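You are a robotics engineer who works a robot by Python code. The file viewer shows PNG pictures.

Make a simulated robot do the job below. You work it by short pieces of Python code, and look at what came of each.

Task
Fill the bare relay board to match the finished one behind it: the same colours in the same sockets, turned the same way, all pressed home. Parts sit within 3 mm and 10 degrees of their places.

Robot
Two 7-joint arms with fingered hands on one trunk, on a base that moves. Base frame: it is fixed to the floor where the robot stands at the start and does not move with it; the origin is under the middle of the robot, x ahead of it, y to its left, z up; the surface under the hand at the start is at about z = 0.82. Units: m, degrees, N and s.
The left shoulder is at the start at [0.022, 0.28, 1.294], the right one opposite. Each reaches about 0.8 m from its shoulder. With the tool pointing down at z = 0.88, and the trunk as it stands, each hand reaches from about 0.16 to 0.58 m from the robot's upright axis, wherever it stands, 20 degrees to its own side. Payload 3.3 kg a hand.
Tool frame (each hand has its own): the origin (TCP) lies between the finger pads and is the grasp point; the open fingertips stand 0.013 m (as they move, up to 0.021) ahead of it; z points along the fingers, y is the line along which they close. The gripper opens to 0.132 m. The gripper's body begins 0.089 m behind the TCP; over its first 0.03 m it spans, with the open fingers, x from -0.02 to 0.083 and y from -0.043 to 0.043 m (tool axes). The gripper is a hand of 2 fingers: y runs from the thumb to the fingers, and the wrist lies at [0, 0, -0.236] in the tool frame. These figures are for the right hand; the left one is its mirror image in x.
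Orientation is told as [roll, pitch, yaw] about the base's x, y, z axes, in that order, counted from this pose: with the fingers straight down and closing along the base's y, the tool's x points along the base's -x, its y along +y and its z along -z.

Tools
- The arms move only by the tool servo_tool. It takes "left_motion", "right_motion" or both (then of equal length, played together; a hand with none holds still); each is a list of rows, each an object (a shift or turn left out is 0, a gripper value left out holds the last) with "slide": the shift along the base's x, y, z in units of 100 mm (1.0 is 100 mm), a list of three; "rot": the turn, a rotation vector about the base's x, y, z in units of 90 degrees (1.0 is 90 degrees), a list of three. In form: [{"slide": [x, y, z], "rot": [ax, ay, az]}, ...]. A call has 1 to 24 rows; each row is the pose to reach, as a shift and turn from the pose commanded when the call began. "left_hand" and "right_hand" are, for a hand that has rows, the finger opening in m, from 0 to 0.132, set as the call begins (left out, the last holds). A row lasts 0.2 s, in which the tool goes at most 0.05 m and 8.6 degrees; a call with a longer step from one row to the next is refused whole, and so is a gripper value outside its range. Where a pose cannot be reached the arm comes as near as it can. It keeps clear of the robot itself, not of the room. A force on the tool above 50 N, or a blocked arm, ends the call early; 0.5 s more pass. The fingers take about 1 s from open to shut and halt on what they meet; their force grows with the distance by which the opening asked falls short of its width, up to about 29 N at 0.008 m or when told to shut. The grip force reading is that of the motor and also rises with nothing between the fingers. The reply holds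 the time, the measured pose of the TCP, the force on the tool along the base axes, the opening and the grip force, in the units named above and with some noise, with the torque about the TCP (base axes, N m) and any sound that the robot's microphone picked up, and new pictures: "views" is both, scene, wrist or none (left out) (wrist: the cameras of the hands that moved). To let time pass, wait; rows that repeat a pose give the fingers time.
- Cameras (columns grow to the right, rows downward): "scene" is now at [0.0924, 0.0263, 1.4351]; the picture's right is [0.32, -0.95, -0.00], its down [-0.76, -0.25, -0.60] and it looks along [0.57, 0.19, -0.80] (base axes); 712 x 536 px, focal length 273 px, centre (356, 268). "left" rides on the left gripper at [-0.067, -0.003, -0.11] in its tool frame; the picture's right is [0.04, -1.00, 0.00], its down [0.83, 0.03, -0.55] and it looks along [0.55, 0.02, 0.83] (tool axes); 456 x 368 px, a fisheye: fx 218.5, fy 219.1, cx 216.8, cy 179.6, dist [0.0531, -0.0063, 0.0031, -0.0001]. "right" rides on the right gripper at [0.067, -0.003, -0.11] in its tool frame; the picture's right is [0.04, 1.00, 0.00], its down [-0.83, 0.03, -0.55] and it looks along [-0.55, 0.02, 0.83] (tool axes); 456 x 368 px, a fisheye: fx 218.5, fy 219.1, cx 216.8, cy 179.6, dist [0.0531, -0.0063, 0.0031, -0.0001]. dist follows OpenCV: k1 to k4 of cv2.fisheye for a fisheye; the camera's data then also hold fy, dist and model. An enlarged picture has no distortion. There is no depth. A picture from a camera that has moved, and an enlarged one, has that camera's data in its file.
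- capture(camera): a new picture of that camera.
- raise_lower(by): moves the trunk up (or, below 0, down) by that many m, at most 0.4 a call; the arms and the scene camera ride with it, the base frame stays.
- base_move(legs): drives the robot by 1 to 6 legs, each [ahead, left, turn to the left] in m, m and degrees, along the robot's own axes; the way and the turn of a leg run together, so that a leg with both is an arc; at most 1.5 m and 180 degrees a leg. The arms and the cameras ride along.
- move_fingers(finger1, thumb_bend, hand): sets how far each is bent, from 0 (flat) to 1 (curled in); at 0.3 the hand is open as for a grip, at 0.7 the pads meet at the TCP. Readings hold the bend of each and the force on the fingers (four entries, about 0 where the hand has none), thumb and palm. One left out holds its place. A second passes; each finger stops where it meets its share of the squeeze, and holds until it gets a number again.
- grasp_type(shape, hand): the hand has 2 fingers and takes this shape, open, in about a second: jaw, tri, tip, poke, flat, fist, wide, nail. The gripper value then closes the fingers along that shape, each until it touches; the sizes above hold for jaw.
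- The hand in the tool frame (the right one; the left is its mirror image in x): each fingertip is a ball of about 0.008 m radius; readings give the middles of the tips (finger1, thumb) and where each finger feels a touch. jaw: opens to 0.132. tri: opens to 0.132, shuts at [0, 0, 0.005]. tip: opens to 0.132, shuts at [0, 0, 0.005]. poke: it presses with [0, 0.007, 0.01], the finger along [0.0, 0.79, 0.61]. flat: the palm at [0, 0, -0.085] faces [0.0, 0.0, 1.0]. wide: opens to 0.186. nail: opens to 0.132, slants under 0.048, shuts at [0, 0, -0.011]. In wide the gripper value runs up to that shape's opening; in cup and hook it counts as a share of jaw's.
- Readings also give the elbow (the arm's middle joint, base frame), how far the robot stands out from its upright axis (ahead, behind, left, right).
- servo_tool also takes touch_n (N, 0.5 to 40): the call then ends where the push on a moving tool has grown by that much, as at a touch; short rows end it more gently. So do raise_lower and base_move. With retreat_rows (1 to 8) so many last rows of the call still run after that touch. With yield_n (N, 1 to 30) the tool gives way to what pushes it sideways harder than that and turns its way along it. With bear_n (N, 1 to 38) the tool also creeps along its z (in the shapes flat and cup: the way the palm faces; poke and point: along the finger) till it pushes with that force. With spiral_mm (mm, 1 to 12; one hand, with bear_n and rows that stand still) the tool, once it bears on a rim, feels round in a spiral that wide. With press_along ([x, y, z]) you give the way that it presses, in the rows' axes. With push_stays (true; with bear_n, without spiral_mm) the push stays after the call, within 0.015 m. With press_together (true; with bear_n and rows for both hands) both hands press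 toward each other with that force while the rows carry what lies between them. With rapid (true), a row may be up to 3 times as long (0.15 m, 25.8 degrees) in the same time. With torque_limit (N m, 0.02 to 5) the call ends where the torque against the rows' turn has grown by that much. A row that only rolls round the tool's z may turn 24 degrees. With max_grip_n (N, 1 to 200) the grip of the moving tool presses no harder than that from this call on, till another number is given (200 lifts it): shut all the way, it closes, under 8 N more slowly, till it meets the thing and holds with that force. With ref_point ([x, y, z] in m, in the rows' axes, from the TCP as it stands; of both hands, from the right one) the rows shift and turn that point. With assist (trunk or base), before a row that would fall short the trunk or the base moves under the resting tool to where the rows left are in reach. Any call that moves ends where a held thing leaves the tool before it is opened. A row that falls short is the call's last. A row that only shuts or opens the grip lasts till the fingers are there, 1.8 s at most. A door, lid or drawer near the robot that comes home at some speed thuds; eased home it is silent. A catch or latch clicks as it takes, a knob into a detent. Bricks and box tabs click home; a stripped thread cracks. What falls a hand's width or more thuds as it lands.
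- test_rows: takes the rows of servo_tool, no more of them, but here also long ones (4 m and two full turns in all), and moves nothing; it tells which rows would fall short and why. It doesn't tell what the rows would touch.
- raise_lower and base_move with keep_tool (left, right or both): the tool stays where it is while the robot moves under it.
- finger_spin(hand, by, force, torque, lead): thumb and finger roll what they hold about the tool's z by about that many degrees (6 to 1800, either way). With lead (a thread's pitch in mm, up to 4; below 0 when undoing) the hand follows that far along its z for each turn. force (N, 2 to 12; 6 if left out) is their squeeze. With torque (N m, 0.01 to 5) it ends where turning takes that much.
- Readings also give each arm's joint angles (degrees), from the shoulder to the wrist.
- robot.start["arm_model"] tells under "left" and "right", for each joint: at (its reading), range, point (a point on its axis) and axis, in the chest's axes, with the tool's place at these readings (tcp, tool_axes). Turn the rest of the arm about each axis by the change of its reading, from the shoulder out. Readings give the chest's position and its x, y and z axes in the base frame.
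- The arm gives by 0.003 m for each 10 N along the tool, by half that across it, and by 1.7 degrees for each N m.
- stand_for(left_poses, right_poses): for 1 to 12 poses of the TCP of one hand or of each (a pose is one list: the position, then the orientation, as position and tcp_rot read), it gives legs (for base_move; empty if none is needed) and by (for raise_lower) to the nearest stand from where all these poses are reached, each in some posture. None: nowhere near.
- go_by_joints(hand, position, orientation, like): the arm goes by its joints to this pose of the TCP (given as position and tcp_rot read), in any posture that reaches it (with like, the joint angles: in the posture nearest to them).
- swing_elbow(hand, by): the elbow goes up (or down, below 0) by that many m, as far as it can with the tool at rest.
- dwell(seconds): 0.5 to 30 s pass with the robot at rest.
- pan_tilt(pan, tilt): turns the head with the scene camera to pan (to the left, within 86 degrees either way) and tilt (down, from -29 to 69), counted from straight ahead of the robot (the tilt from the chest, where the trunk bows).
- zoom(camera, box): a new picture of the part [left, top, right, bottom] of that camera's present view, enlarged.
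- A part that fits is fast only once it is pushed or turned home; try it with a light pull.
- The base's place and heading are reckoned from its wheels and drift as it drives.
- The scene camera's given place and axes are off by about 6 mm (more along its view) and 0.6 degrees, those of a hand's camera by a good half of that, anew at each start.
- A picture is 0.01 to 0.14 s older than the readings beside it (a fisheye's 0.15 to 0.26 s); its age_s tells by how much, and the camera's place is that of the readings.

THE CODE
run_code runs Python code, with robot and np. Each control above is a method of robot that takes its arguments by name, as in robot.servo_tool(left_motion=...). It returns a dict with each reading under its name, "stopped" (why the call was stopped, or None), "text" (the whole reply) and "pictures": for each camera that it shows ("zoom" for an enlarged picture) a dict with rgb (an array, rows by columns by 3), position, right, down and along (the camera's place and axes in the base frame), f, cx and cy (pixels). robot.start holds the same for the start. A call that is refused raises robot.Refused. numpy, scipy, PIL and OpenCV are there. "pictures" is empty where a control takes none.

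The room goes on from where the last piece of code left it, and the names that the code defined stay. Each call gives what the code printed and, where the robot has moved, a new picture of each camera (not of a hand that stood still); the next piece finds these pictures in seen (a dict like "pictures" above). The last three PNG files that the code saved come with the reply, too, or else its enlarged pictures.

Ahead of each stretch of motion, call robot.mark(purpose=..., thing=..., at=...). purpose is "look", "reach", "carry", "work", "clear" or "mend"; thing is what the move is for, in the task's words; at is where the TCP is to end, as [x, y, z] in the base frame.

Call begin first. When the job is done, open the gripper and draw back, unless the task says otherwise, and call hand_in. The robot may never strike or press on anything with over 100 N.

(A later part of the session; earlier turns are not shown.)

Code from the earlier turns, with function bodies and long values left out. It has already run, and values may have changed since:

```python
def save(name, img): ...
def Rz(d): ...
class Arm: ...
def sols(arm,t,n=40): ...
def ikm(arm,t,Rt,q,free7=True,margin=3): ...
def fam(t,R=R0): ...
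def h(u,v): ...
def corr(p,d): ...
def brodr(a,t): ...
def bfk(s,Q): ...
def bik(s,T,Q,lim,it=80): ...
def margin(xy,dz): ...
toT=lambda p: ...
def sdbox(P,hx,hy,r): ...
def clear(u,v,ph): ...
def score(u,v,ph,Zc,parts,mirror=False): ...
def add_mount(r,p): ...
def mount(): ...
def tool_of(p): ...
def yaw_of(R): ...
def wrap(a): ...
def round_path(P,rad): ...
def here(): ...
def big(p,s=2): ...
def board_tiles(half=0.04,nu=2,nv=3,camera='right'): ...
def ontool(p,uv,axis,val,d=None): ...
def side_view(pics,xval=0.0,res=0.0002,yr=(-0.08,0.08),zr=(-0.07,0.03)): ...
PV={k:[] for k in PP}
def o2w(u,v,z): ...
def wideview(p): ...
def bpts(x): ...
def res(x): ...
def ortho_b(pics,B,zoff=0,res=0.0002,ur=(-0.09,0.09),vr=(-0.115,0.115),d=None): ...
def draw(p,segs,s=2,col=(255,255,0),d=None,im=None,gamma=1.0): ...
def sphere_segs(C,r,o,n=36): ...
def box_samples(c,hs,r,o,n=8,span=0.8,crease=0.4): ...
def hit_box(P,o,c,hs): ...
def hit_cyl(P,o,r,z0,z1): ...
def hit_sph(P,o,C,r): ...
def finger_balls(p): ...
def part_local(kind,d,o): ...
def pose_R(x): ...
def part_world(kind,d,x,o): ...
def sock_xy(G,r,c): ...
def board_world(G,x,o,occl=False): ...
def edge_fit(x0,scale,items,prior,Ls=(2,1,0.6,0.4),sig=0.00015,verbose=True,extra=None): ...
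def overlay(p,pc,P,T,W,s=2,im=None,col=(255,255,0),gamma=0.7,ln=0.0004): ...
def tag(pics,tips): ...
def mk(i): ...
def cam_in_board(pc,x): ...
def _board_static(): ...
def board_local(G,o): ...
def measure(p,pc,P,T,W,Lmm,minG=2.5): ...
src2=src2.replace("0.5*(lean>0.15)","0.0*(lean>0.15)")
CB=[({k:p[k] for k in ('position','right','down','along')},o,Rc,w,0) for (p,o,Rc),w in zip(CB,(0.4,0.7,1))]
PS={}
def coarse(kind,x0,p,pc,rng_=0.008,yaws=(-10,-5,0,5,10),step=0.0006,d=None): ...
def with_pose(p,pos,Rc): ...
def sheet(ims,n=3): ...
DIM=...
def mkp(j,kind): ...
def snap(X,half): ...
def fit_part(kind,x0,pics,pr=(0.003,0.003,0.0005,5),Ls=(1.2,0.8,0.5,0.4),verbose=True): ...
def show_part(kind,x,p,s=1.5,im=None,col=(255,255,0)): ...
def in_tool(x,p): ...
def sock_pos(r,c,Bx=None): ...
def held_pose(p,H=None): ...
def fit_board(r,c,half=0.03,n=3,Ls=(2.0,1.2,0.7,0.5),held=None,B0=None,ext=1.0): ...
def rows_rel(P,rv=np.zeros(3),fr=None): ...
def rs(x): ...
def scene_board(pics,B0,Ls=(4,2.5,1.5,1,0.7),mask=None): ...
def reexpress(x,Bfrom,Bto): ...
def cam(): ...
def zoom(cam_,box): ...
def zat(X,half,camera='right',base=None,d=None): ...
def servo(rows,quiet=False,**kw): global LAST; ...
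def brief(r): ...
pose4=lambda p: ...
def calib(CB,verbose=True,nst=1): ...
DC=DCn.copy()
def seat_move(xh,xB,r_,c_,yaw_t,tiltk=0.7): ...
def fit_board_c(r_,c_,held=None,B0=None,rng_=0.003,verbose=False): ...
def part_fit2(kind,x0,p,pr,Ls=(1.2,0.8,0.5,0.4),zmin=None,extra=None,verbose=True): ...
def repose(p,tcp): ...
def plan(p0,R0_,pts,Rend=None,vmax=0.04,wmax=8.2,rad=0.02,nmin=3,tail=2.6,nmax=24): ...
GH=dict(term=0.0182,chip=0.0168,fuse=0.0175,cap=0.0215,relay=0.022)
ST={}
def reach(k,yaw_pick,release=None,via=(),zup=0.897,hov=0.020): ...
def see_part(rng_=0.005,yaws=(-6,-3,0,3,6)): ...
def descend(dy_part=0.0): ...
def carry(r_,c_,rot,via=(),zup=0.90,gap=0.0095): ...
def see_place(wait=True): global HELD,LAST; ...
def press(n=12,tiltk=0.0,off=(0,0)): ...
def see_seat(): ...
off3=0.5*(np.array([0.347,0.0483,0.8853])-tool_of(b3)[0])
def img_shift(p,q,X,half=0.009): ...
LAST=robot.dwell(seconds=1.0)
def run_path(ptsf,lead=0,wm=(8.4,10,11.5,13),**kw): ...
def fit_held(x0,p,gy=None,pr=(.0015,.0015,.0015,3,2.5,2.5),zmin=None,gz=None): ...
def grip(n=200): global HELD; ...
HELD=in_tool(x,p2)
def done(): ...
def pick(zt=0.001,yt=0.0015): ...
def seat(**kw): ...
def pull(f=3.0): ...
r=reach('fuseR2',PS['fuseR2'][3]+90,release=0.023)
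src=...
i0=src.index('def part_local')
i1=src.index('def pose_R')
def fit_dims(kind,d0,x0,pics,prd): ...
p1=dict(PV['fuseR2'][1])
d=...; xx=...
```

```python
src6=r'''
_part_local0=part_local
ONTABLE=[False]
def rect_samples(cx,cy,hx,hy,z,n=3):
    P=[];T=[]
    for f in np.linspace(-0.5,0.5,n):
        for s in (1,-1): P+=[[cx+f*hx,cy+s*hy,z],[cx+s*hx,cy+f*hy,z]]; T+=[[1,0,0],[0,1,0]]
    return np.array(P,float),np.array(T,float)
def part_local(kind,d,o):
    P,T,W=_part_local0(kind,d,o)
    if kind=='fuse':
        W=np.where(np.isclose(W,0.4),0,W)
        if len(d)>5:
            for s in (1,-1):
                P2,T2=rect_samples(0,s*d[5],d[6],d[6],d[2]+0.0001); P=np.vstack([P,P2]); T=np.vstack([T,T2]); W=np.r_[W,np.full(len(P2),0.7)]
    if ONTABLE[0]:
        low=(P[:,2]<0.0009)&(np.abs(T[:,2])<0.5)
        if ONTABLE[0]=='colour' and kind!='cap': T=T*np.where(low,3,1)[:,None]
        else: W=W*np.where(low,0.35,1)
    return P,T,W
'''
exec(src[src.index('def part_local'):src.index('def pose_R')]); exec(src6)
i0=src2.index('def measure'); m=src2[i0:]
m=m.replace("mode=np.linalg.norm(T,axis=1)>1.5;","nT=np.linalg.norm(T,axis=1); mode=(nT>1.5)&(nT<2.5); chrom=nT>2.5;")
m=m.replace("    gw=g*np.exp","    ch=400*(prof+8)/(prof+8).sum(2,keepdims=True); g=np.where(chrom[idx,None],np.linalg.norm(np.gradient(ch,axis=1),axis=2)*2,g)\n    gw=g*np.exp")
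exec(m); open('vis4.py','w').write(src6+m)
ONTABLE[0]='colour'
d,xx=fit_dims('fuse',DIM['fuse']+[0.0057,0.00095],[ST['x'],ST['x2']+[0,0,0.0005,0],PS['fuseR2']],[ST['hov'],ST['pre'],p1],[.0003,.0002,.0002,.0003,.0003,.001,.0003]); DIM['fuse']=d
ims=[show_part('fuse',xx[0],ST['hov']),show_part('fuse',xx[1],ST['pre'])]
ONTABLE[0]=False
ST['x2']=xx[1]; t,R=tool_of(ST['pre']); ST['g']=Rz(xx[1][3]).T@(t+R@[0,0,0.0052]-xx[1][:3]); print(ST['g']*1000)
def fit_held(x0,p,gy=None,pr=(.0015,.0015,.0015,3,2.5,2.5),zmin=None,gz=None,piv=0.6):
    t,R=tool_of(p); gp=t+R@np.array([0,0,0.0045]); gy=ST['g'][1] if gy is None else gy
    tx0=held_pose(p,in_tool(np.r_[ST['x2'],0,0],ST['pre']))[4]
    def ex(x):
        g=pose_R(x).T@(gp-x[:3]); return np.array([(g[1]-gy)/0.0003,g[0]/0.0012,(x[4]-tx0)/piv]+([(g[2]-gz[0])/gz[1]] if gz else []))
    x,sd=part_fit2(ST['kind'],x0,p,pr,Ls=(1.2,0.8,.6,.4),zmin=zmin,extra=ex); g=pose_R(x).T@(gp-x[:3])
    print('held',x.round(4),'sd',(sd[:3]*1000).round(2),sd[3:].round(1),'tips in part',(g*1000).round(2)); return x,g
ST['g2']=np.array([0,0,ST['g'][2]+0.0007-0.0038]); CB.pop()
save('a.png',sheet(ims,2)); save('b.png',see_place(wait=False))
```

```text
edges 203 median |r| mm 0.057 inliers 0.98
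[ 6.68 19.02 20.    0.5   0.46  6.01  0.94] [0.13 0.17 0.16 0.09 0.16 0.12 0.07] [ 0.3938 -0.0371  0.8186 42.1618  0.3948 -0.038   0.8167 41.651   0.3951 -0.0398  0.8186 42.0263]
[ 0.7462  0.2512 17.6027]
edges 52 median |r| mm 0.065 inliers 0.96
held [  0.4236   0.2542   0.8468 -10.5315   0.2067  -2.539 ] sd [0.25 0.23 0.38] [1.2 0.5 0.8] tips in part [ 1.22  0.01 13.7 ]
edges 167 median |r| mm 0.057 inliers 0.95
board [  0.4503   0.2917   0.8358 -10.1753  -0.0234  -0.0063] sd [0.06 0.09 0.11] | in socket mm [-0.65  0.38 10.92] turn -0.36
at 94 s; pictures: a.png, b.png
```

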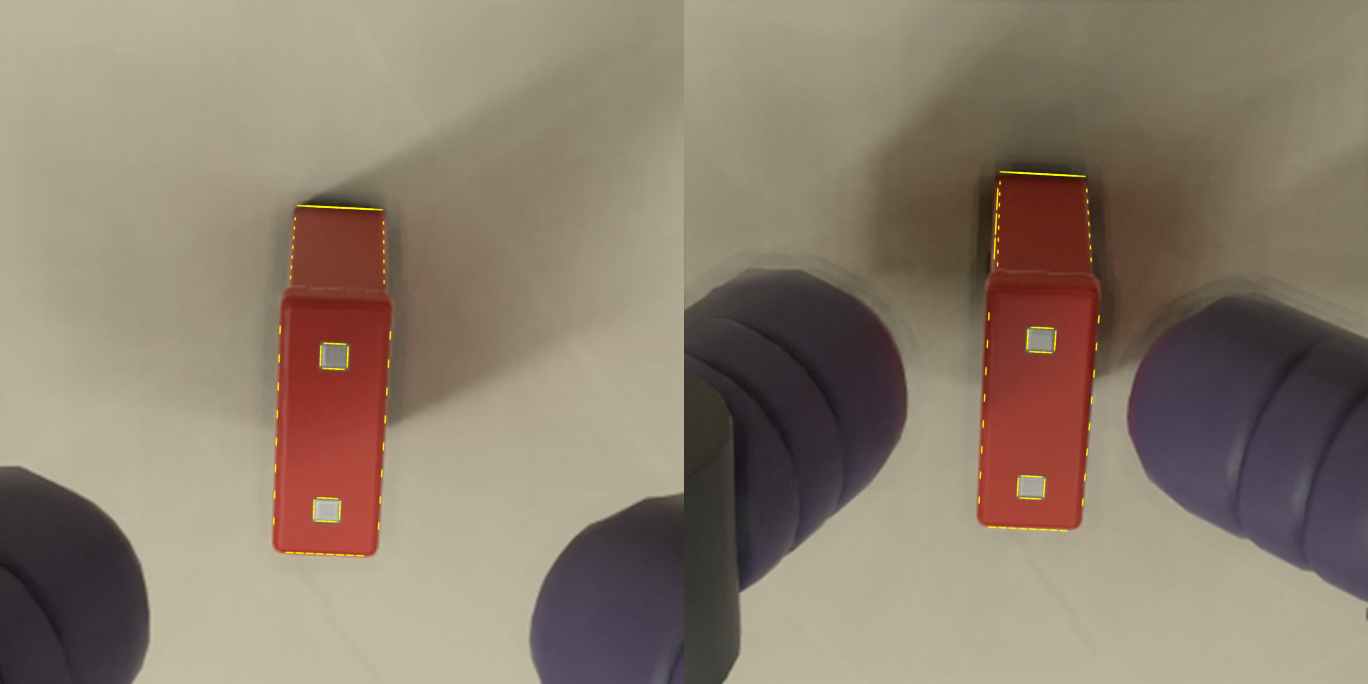

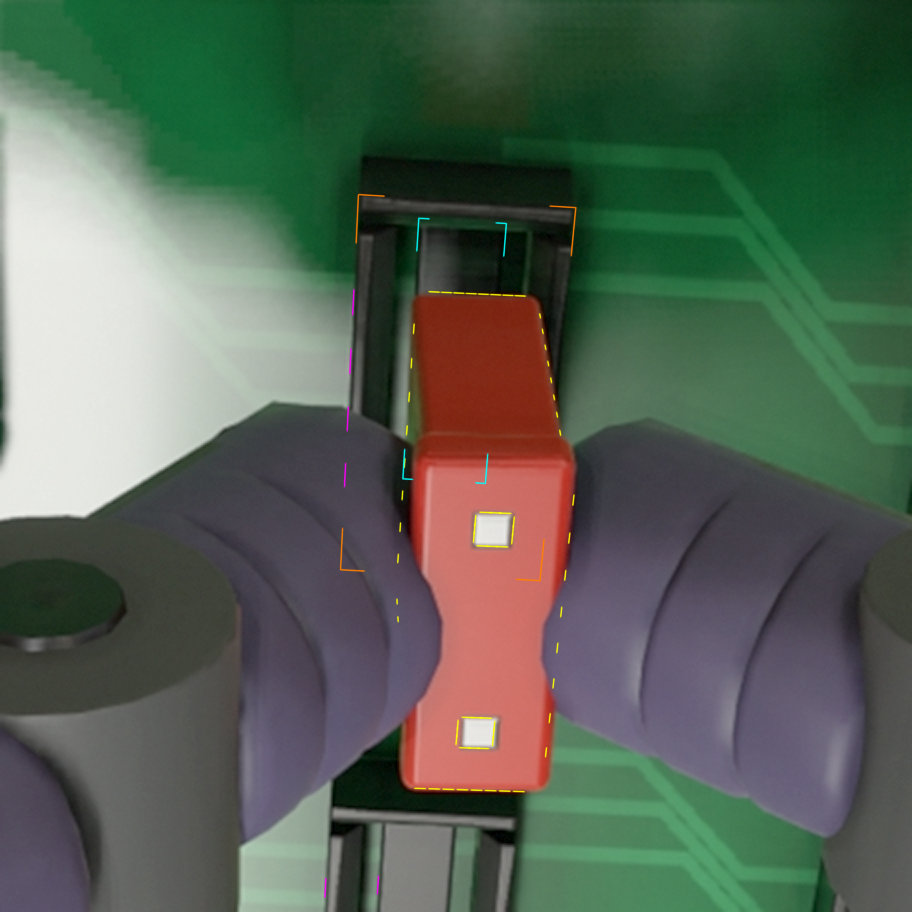

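```python
_see_part=see_part; _descend=descend
def _ontable(f,*a,**k):
    ONTABLE[0]='plain' if ST['k'] in('relK','termS','capK1','capK2') else 'colour'
    try: return f(*a,**k)
    finally: ONTABLE[0]=False
see_part=lambda *a,**k:_ontable(_see_part,*a,**k)
descend=lambda *a,**k:_ontable(_descend,*a,**k)
GH['fuse']=0.0192; GH['term']=0.0188
seat(tiltk=0.3)
```

```text
move mm [  0.81  -0.51 -10.93] turn [0.07 0.76 0.36]
t 96.5 pos [0.4252, 0.254, 0.8541] rot [0.8, -0.2, 81.0] F [1.0, 1.4, 2.6] open 0.0061 fing [35.0, 29.4] q [82, 50, -112, 113, -65, -15, 3]
   > heard: snap
   > stopped in row 11 (right hand): the force on the tool changed by as much as was asked; the commanded pose now lies on the row's line, as far along as the tool got
t 97.1 pos [0.4242, 0.2533, 0.8555] rot [0.8, -0.2, 81.0] F [1.3, -1.3, -0.2] open 0.0057 fing [28.2, 28.0] q [82, 50, -112, 113, -65, -15, 4]
   > heard: pop
edges 179 median |r| mm 0.060 inliers 0.91
by the grip, in socket mm [0.14 0.42 1.08] tips [[0.0002, 0.0088, 0.0026], [0.0005, -0.0071, 0.0035]]
seated False
at 97 s; pictures: scene, right, c.png
```

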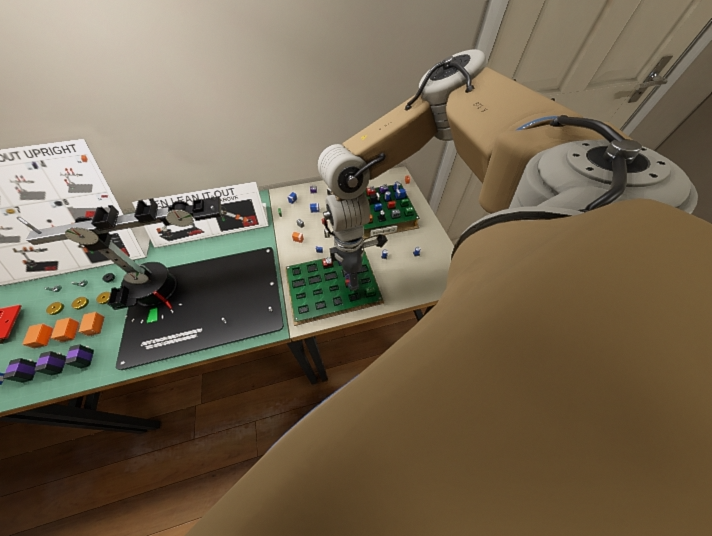

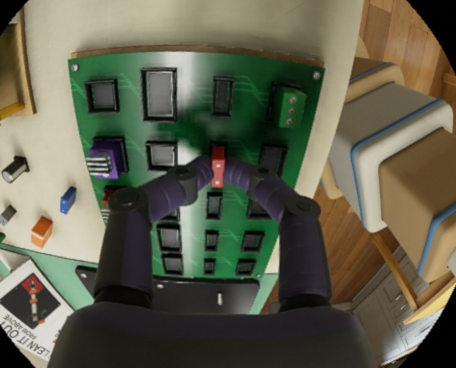

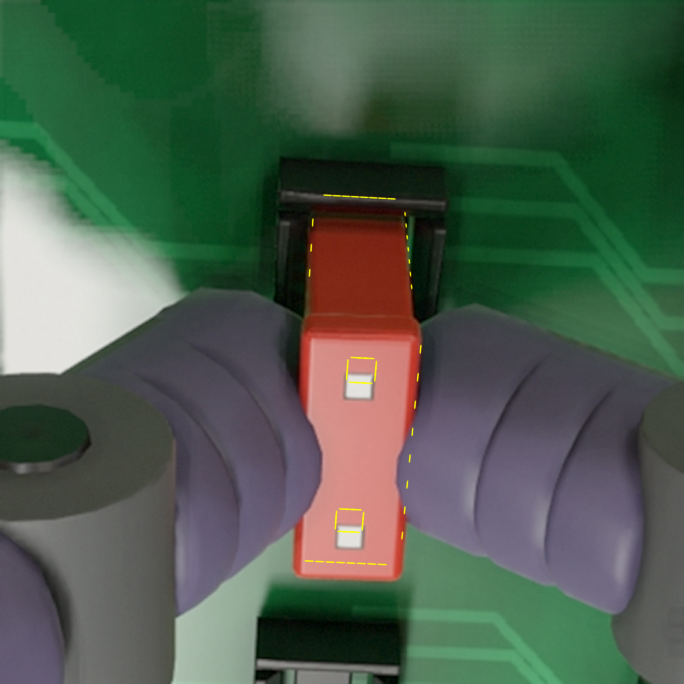

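```python
t,R=here(); robot.mark(purpose='mend',thing='red fuse',at=[float(v) for v in t+[0,0,0.008]])
r=servo(rows_rel([[0,0,0.004],[0,0,0.008],[0,0,0.009],[0,0,0.008],[0,0,0.0075]]))
ST['g2']=np.array([0,0,0.013]); HELD=(HELD[0]-[0,0,0.0007],HELD[1])
save('b.png',see_place())
```

```text
t 98.4 pos [0.4246, 0.2536, 0.8636] rot [0.8, -0.2, 81.0] F [0.7, 0.5, -0.3] open 0.0057 fing [28.3, 28.0] q [83, 51, -111, 114, -66, -14, 4]
edges 46 median |r| mm 0.078 inliers 0.89
held [  0.4244   0.2539   0.8455 -10.9363   0.2825  -0.6028] sd [0.32 0.24 0.37] [1.6 0.5 0.9] tips in part [ 0.67  0.19 12.97]
edges 172 median |r| mm 0.072 inliers 0.90
board [  0.4498   0.2924   0.8358 -10.1368  -0.0555  -0.0603] sd [0.06 0.09 0.11] | in socket mm [ 0.73 -0.35  9.71] turn -0.8
at 99 s; pictures: scene, right, b.png
```

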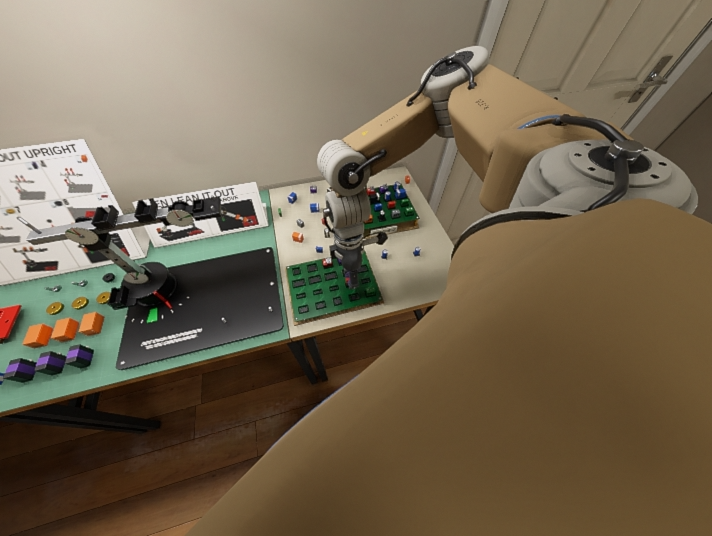

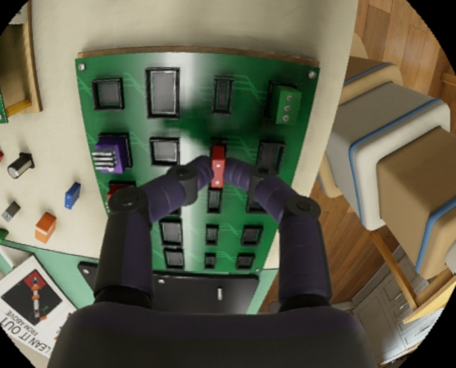

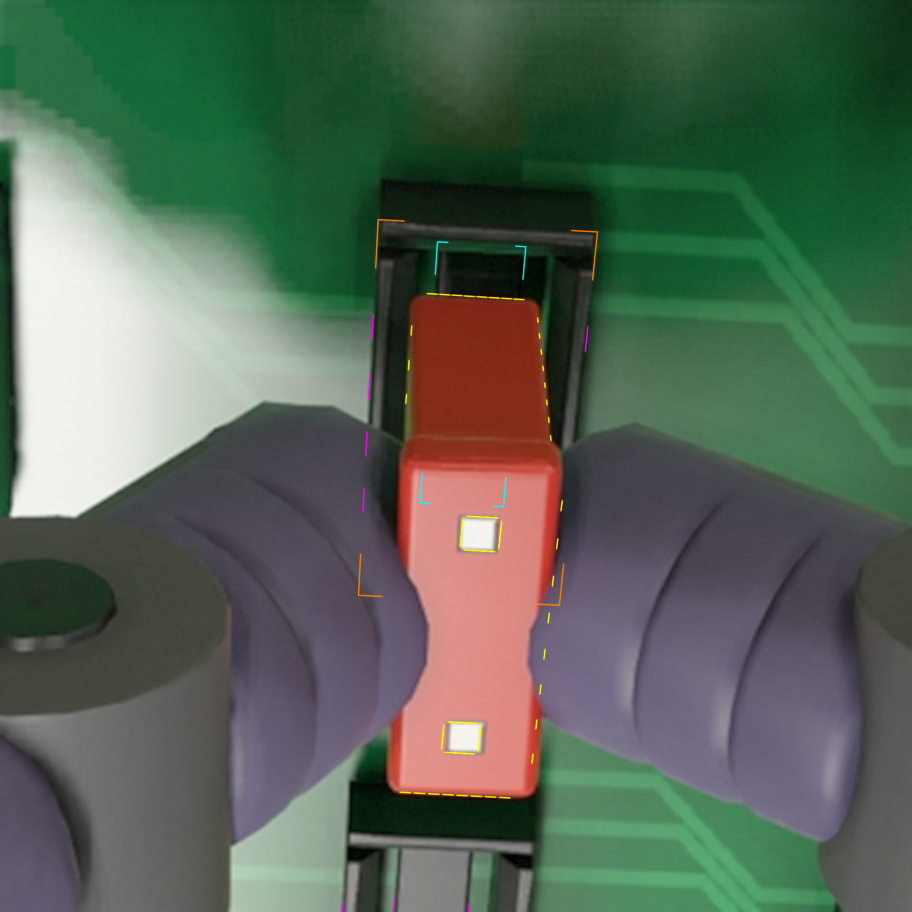

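```python
r=press(n=13,tiltk=-1.0); print(r['right_finger forces'],r.get('right_touch'))
save('c.png',see_seat())
```

```text
move mm [-0.83  0.41 -9.7 ] turn [ 0.23 -0.6   0.8 ]
t 101.5 pos [0.4249, 0.2546, 0.854] rot [0.4, -0.5, 81.8] F [0.6, -0.2, 3.6] open 0.0065 fing [36.9, 29.0] q [81, 50, -111, 113, -65, -16, 3]
   > heard: snap
   > stopped in row 10 (right hand): the force on the tool changed by as much as was asked; the commanded pose now lies on the row's line, as far along as the tool got
[36.9, 0.0, 0.0, 0.0, 29.0, 0.0] [[0.0003, 0.0049, 0.0054], [0.0003, -0.003, 0.0037]]
edges 179 median |r| mm 0.057 inliers 0.92
by the grip, in socket mm [0.13 0.07 0.26] tips [[0.0002, 0.0088, 0.0026], [0.0005, -0.0071, 0.0035]]
at 102 s; pictures: scene, right, c.png
```

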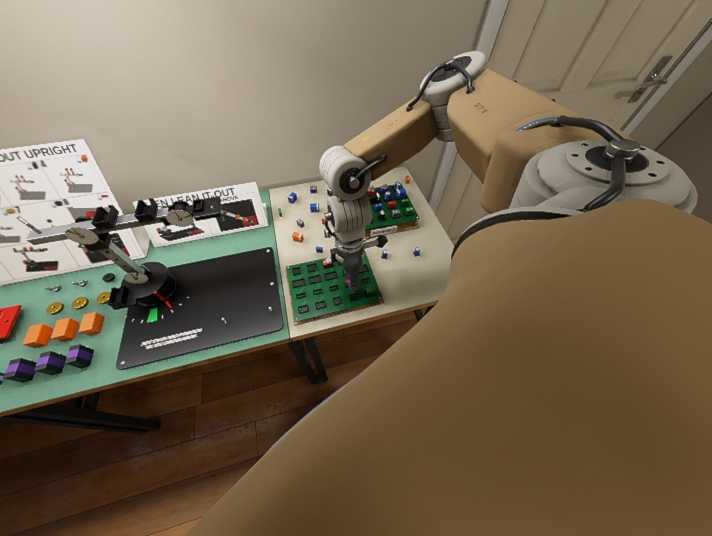

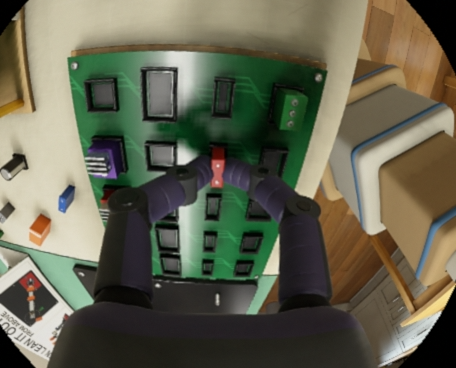

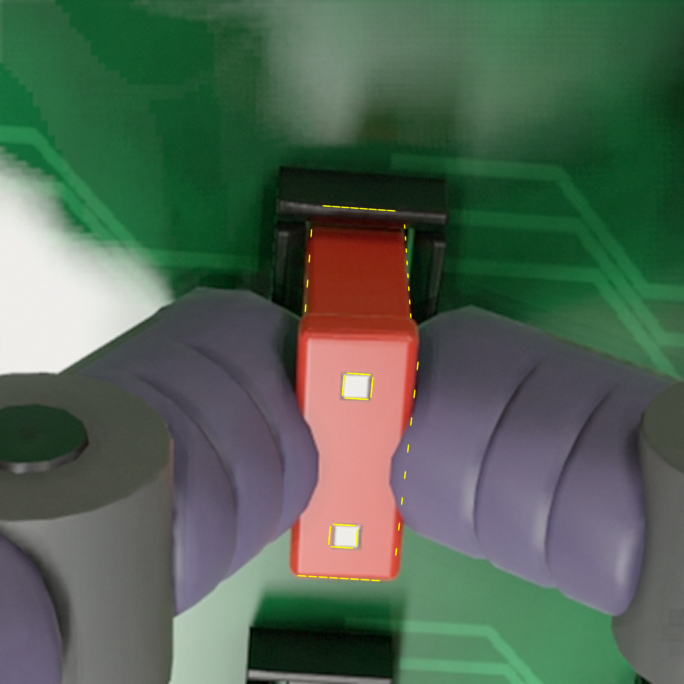

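```python
done(); GH['cap']=0.0232
r=reach('capB2',PS['capB2'][3]-90,release=0.013)
if r is not None:
    save('b.png',see_part()); t,R=here()
    fs=[zat(t+R@np.array([0,s*0.03,-0.015]),0.03) for s in (1,-1)]
    sv=side_view(fs,0.0095,0.0001,(-0.06,0.06),(-0.05,0.02)); save('a.png',255*(sv/255.)**0.6); print(LAST['right_fingertips'])
```

```text
right hand would fall short: row 21, 22, 23 (row 21: joint 7 at its end (1 is at the shoulder); short by 0.002 m and 47.0 degrees; another posture of the arm reaches the last pose; with assist the robot looks for a place from which the rows are in reach)
right fingertips at the last pose, as now bent (base frame): [[0.453, 0.033, 0.874], [0.437, 0.036, 0.874]]
at 102 s; pictures: scene
```

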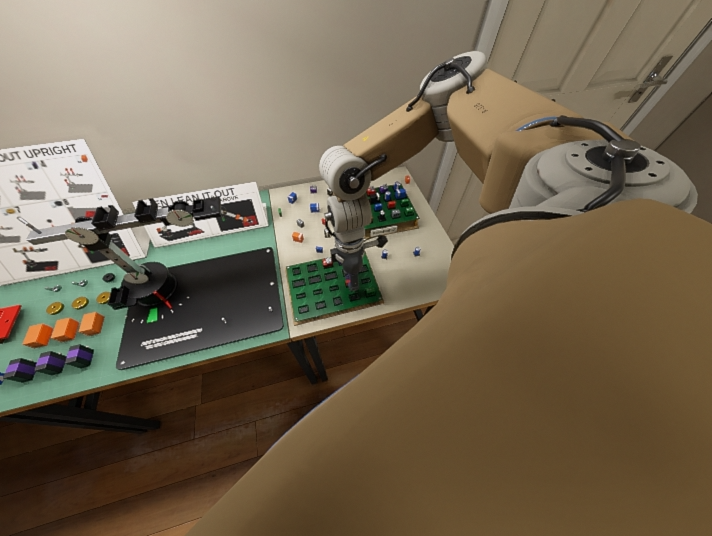

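```python
_plan=plan
def plan(*a,**k):
    rows=_plan(*a,**k)
    if rows is None: return None
    prev=np.zeros(3)
    for row in rows:
        v=np.array(row['rot']); n=np.linalg.norm(v)
        if n>1e-9:
            w=v-4*v/n
            if np.linalg.norm(w-prev)<np.linalg.norm(v-prev): v=w
        row['rot']=[float(x) for x in v]; prev=v
    return rows
r=reach('capB2',PS['capB2'][3]-90,release=0.013)
if r is not None:
    save('b.png',see_part()); t,R=here()
    fs=[zat(t+R@np.array([0,s*0.03,-0.015]),0.03) for s in (1,-1)]
    sv=side_view(fs,0.0095,0.0001,(-0.06,0.06),(-0.05,0.02)); save('a.png',255*(sv/255.)**0.6); print(LAST['right_fingertips'])
```

```text
t 106.8 pos [0.4432, 0.0333, 0.8766] rot [0.0, 0.2, -100.7] F [0.7, 0.7, -0.1] open 0.0125 fing [0.1, 0.0] q [74, 89, -101, 106, -63, -7, 141]
edges 66 median |r| mm 0.133 inliers 0.82
part [  0.4432   0.0356   0.8178 -10.1237] sd [0.1  0.42 0.71] 1.22 moved [-0.9  0.2 -0.9]
[[0.0004, 0.0141, 0.0049], [0.0, -0.0148, 0.0051]]
at 107 s; pictures: scene, right, b.png, a.png
```

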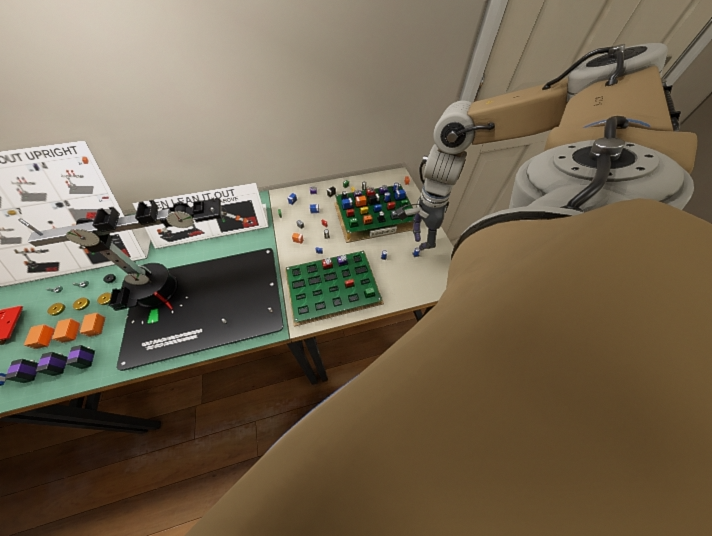

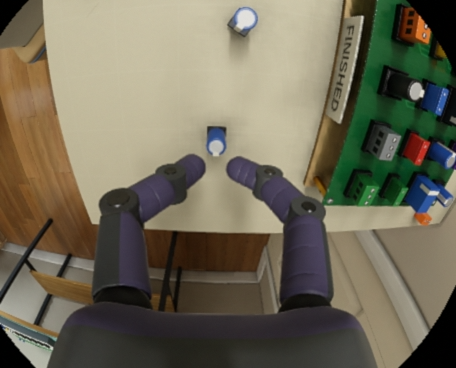

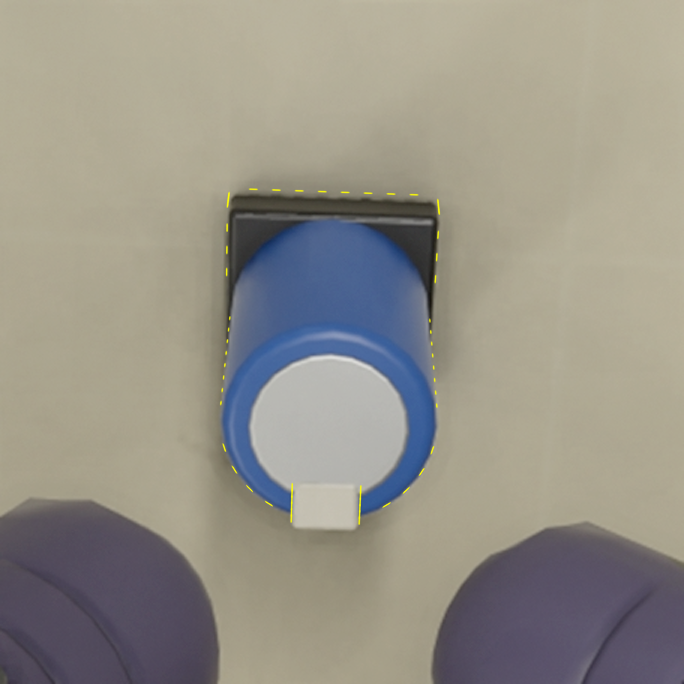

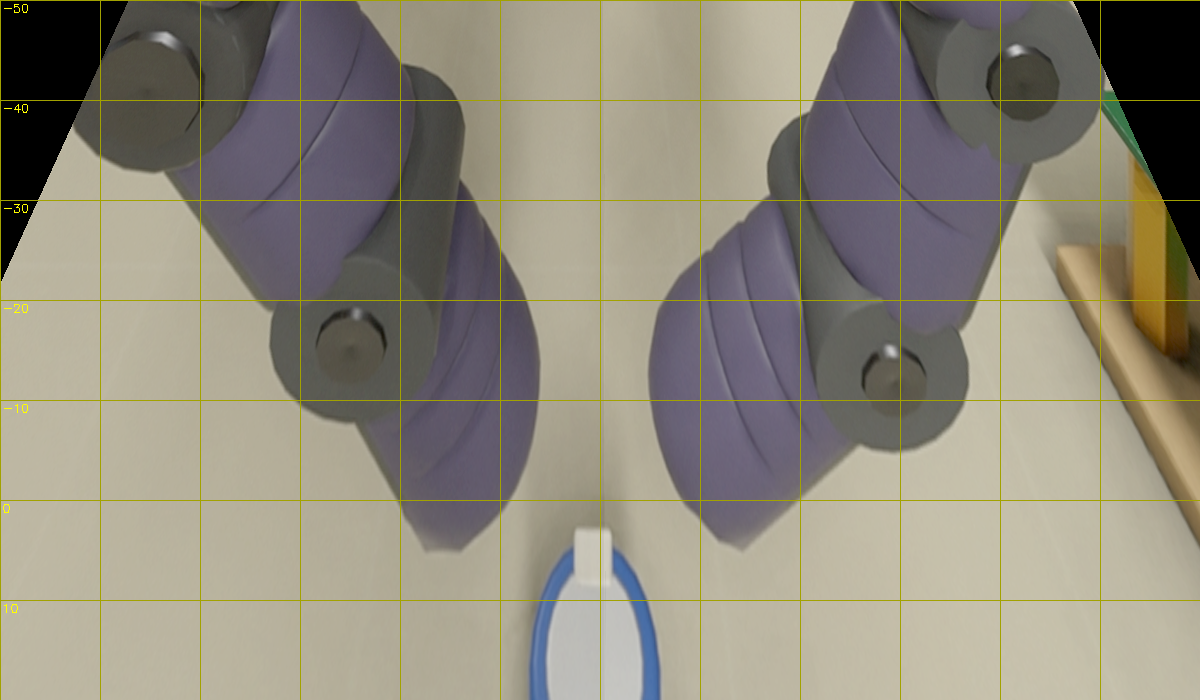

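```python
_part_local1=part_local
def part_local(kind,d,o):
    P,T,W=_part_local1(kind,d,o)
    if kind=='cap' and len(d)>8:
        a=np.radians(np.linspace(-45,225,16)); P=np.vstack([P,np.c_[d[8]*np.cos(a),d[8]*np.sin(a),np.full(16,d[2]+0.0001)]]); T=np.vstack([T,np.c_[-np.sin(a),np.cos(a),0*a]]); W=np.r_[W,np.full(16,0.8)]
    return P,T,W
ps=[ST['hov']]
for k in ('capB2','capB1'):
    p1=dict(PV[k][1]); p1['position']=p1['position']+off3; ps.append(p1)
d,xx=fit_dims('cap',[0.0156,0.0156,0.0246,0.00755,0.004,0.0048,0.004,0.0076,0.0056],[ST['x']+[0,-0.0003,0.0005,0],PS['capB2'],PS['capB1']],ps,[.0005,.0005,.001,.0003,.0005,.0003,.0003,.0003,.0005])
save('a.png',sheet([overlay(p,corr(p,DC),*part_world('cap',d,x_,corr(p,DC)['position']),s=1.4,ln=0.0003) for p,x_ in zip(ps,xx)],3))
```

```text
edges 265 median |r| mm 0.065 inliers 1.00
[15.77 15.48 25.26  7.48  4.08  4.78  4.    7.62  5.53] [0.2  0.21 0.18 0.06 0.33 0.17 0.3  0.22 0.09] [  0.4432   0.0355   0.8181 -10.227    0.4444   0.0353   0.8189  -9.9612   0.4754   0.1228   0.8186 -42.1225]
at 107 s; pictures: a.png
```

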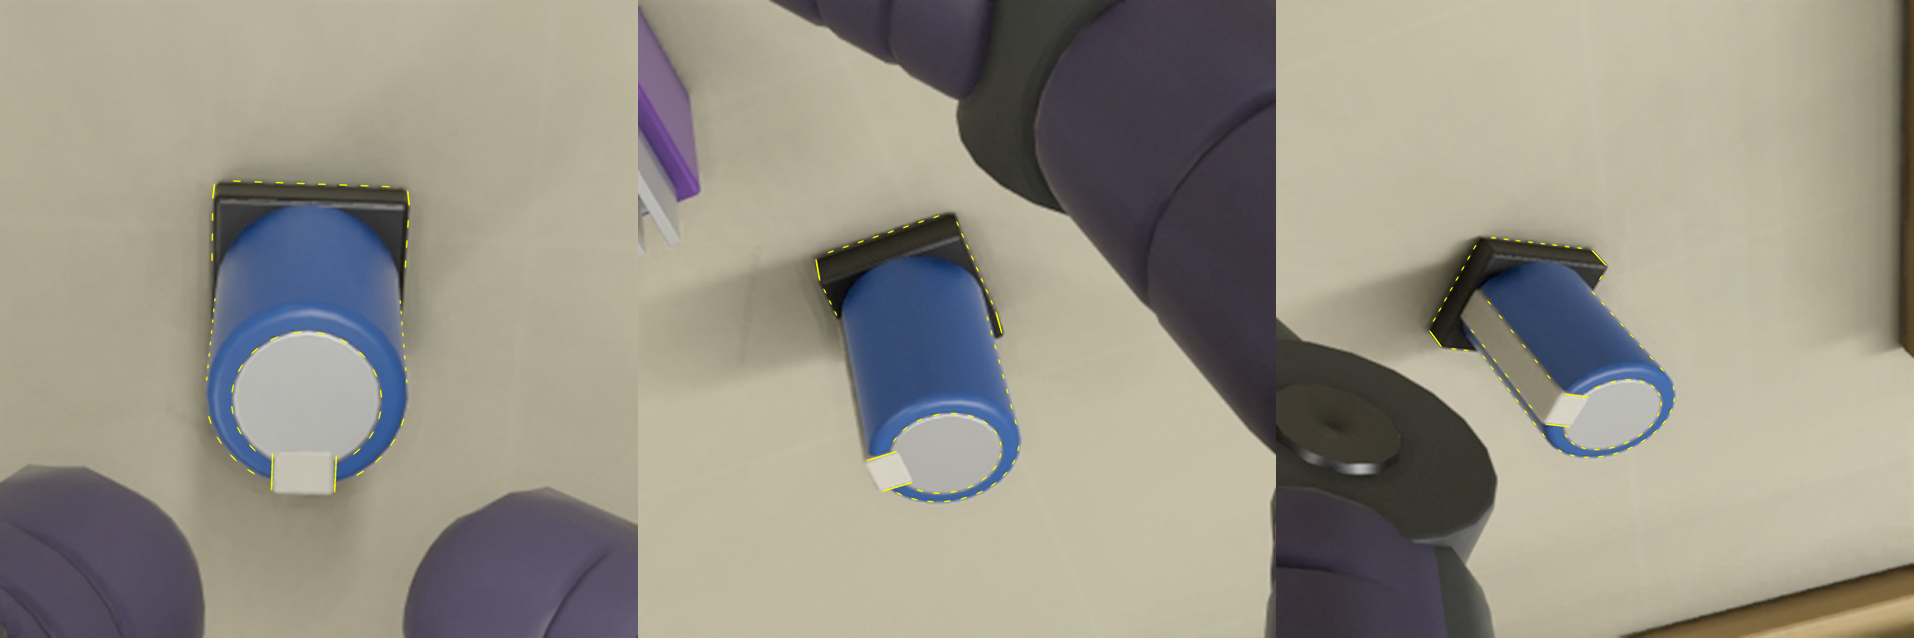

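```python
DIM['cap']=d; ST['x']=xx[0]; PS['capB1']=xx[2]; GH['cap']=0.0225
pick(yt=0.0009)
```

```text
t 107.9 pos [0.4444, 0.0368, 0.8465] rot [0.0, 0.2, -100.1] F [0.1, 0.0, -0.8] open 0.0242 fing [0.0, 0.0] q [69, 85, -104, 102, -56, -8, 139]
edges 82 median |r| mm 0.074 inliers 0.99
tips in part mm [ 0.15  0.24 22.77] yaw off 0.12 table 0.8179
t 109.4 pos [0.4445, 0.0369, 0.8468] rot [0.0, 0.3, -100.1] F [-1.0, 0.3, -0.3] open 0.0121 fing [15.5, 15.5] q [69, 85, -104, 102, -55, -8, 139]
edges 58 median |r| mm 0.130 inliers 0.71
held [ 0.4441  0.0358  0.8237 -9.4852 -0.0681  1.4594] sd [0.29 0.3  0.46] [1.8 0.5 0.9] tips in part [-0.56  0.49 17.96]
pick ok True
at 109 s; pictures: scene, right, a.png
```

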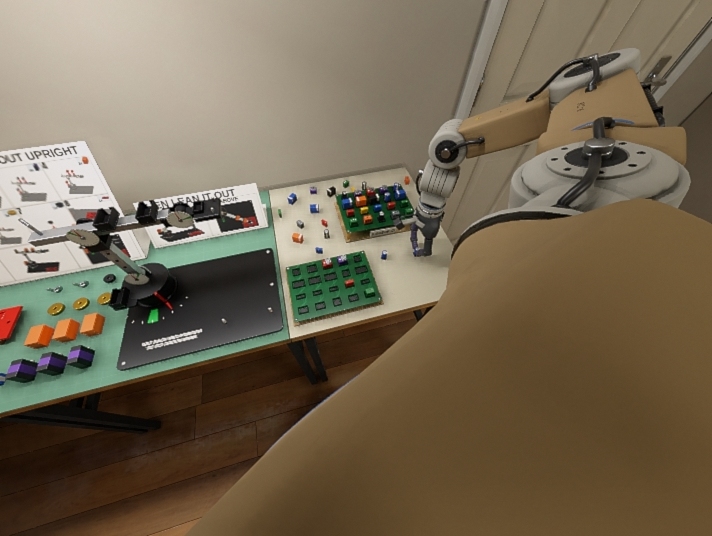

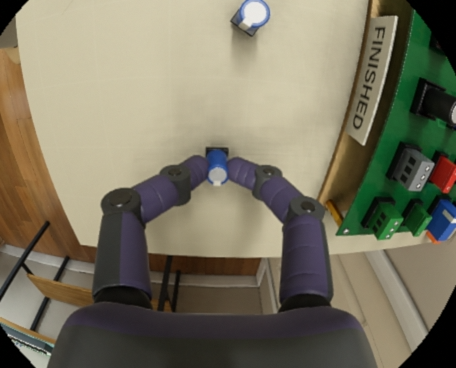

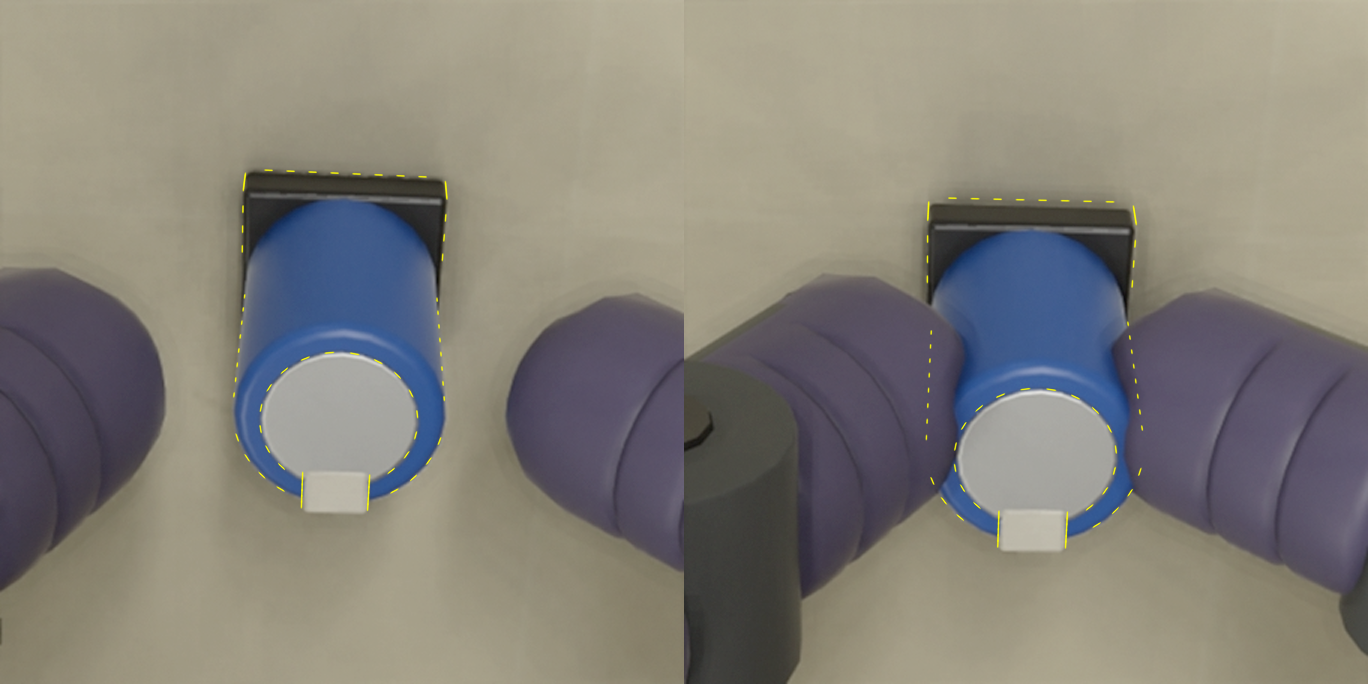

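```python
def cap_joint(post,x0,extra_pics=()):
    """fit the held can together with the picture before closing, sizes shared"""
    d0=DIM['cap']; n=len(d0); pics=[ST['pre'],post]
    items=[([ST['pre']],lambda x,p:corr(p,DC),lambda x,o,occl:part_world('cap',x[:n],x[n:n+4],o)),([post],lambda x,p:corr(p,DC),lambda x,o,occl:part_world('cap',x[:n],x[n+4:],o))]
    x,sd,M=edge_fit(np.r_[d0,ST['x2'],x0],[.001]*n+[.001,.001,.001,2]+[.001]*3+[2]*3,items,[.0002]*n+[.001,.001,.0002,2]+[.003,.003,.003,4,3,3],Ls=(1.0,0.6,.4,.3),sig=0.00008)
    t,R=tool_of(post); xh=x[n+4:]; g=pose_R(xh).T@(t+R@[0,0,0.0045]-xh[:3]); print('held',xh.round(4),'sd',(sd[n+4:n+7]*1000).round(2),sd[n+7:].round(2),'tips in part',(g*1000).round(2),'dims',(x[:n]*1000).round(2)); return xh,g,list(x[:n])
post=ST['post']; t,R=tool_of(post); x0=held_pose(post); x0[:3]+=R@[-0.0011,0,0.0022]
xh,g,dd=cap_joint(post,x0); pc=corr(post,DC)
save('a.png',overlay(post,pc,*part_world('cap',dd,xh,pc['position']),s=2,ln=0.0003)); print(LAST['right_fingertips'],LAST.get('right_touch'))
```

```text
edges 135 median |r| mm 0.027 inliers 1.00
held [  0.4438   0.0347   0.8223 -10.1791  -0.5969   2.0757] sd [0.16 0.45 0.98] [0.93 0.56 0.48] tips in part [-0.69  1.5  19.36] dims [15.74 15.41 25.18  7.45  4.08  4.66  4.    7.62  5.46]
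[[-0.0002, 0.0134, 0.0054], [-0.0001, -0.0119, 0.0037]] [[-0.0017, 0.0078, 0.0033], [-0.0009, -0.0074, 0.0043]]
at 109 s; pictures: a.png
```

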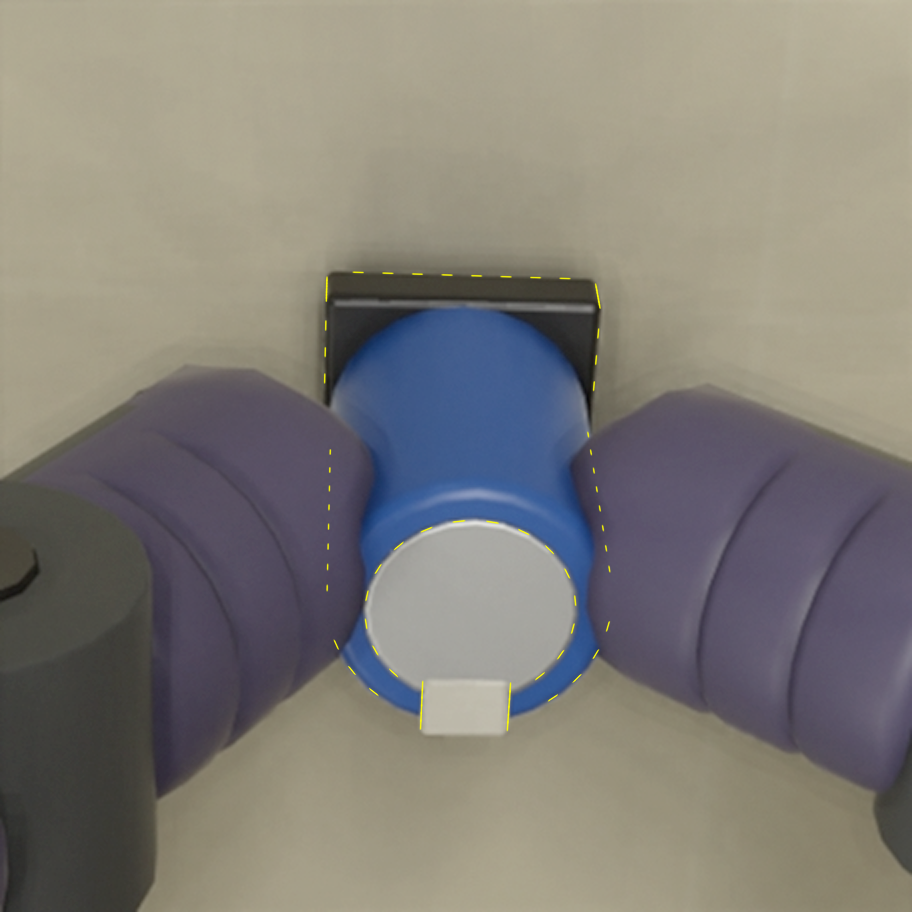

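```python
LAST=robot.dwell(seconds=0.8); brief(LAST); t,R=here(); p2=snap(t+R@[0,0,0.012],0.024)
xh2,g2,dd=cap_joint(p2,held_pose(p2,in_tool(xh,post)))
```

```text
t 110.2 pos [0.4446, 0.0369, 0.8468] rot [0.0, 0.3, -100.1] F [-1.1, -0.4, 0.5] open 0.0118 fing [11.6, 11.8] q [69, 85, -104, 102, -55, -8, 139]
edges 141 median |r| mm 0.025 inliers 1.00
held [  0.4438   0.035    0.8218 -10.6946  -0.4217   0.7583] sd [0.13 0.41 0.9 ] [0.84 0.54 0.39] tips in part [-0.14  1.23 19.95] dims [15.73 15.41 25.17  7.45  4.08  4.65  4.    7.62  5.45]
at 110 s; pictures: scene, 652_zoom.png
```

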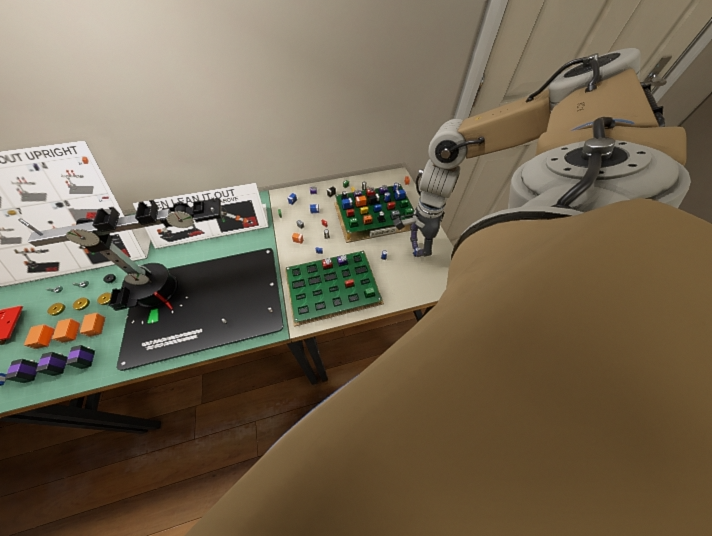

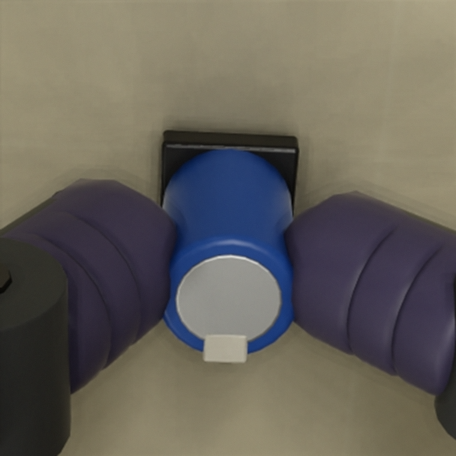

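```python
DIM['cap']=dd; HELD=in_tool(xh2,p2); ST['g']=np.array([0,0.00135,0.0228]); ST['g2']=np.array([0,0.00135,0.0197])
if carry(1,3,180) is not None: save('b.png',see_place())
```

```text
t 115.1 pos [0.4618, 0.2463, 0.8702] rot [0.1, -0.5, 80.5] F [0.4, 0.2, 0.6] open 0.0111 fing [11.6, 11.5] q [81, 52, -106, 106, -68, -12, -3]
edges 57 median |r| mm 0.078 inliers 0.93
held [  0.4614   0.2476   0.8463 170.181   -0.7654   0.0426] sd [0.26 0.26 0.41] [1.6 0.5 0.8] tips in part [-0.03  1.48 19.57]
edges 149 median |r| mm 0.059 inliers 0.92
board [  0.4504   0.2918   0.8363 -10.2959  -0.0304  -0.1128] sd [0.06 0.1  0.11] | in socket mm [-0.2   0.42  9.93] turn 0.48
at 116 s; pictures: scene, right, b.png
```

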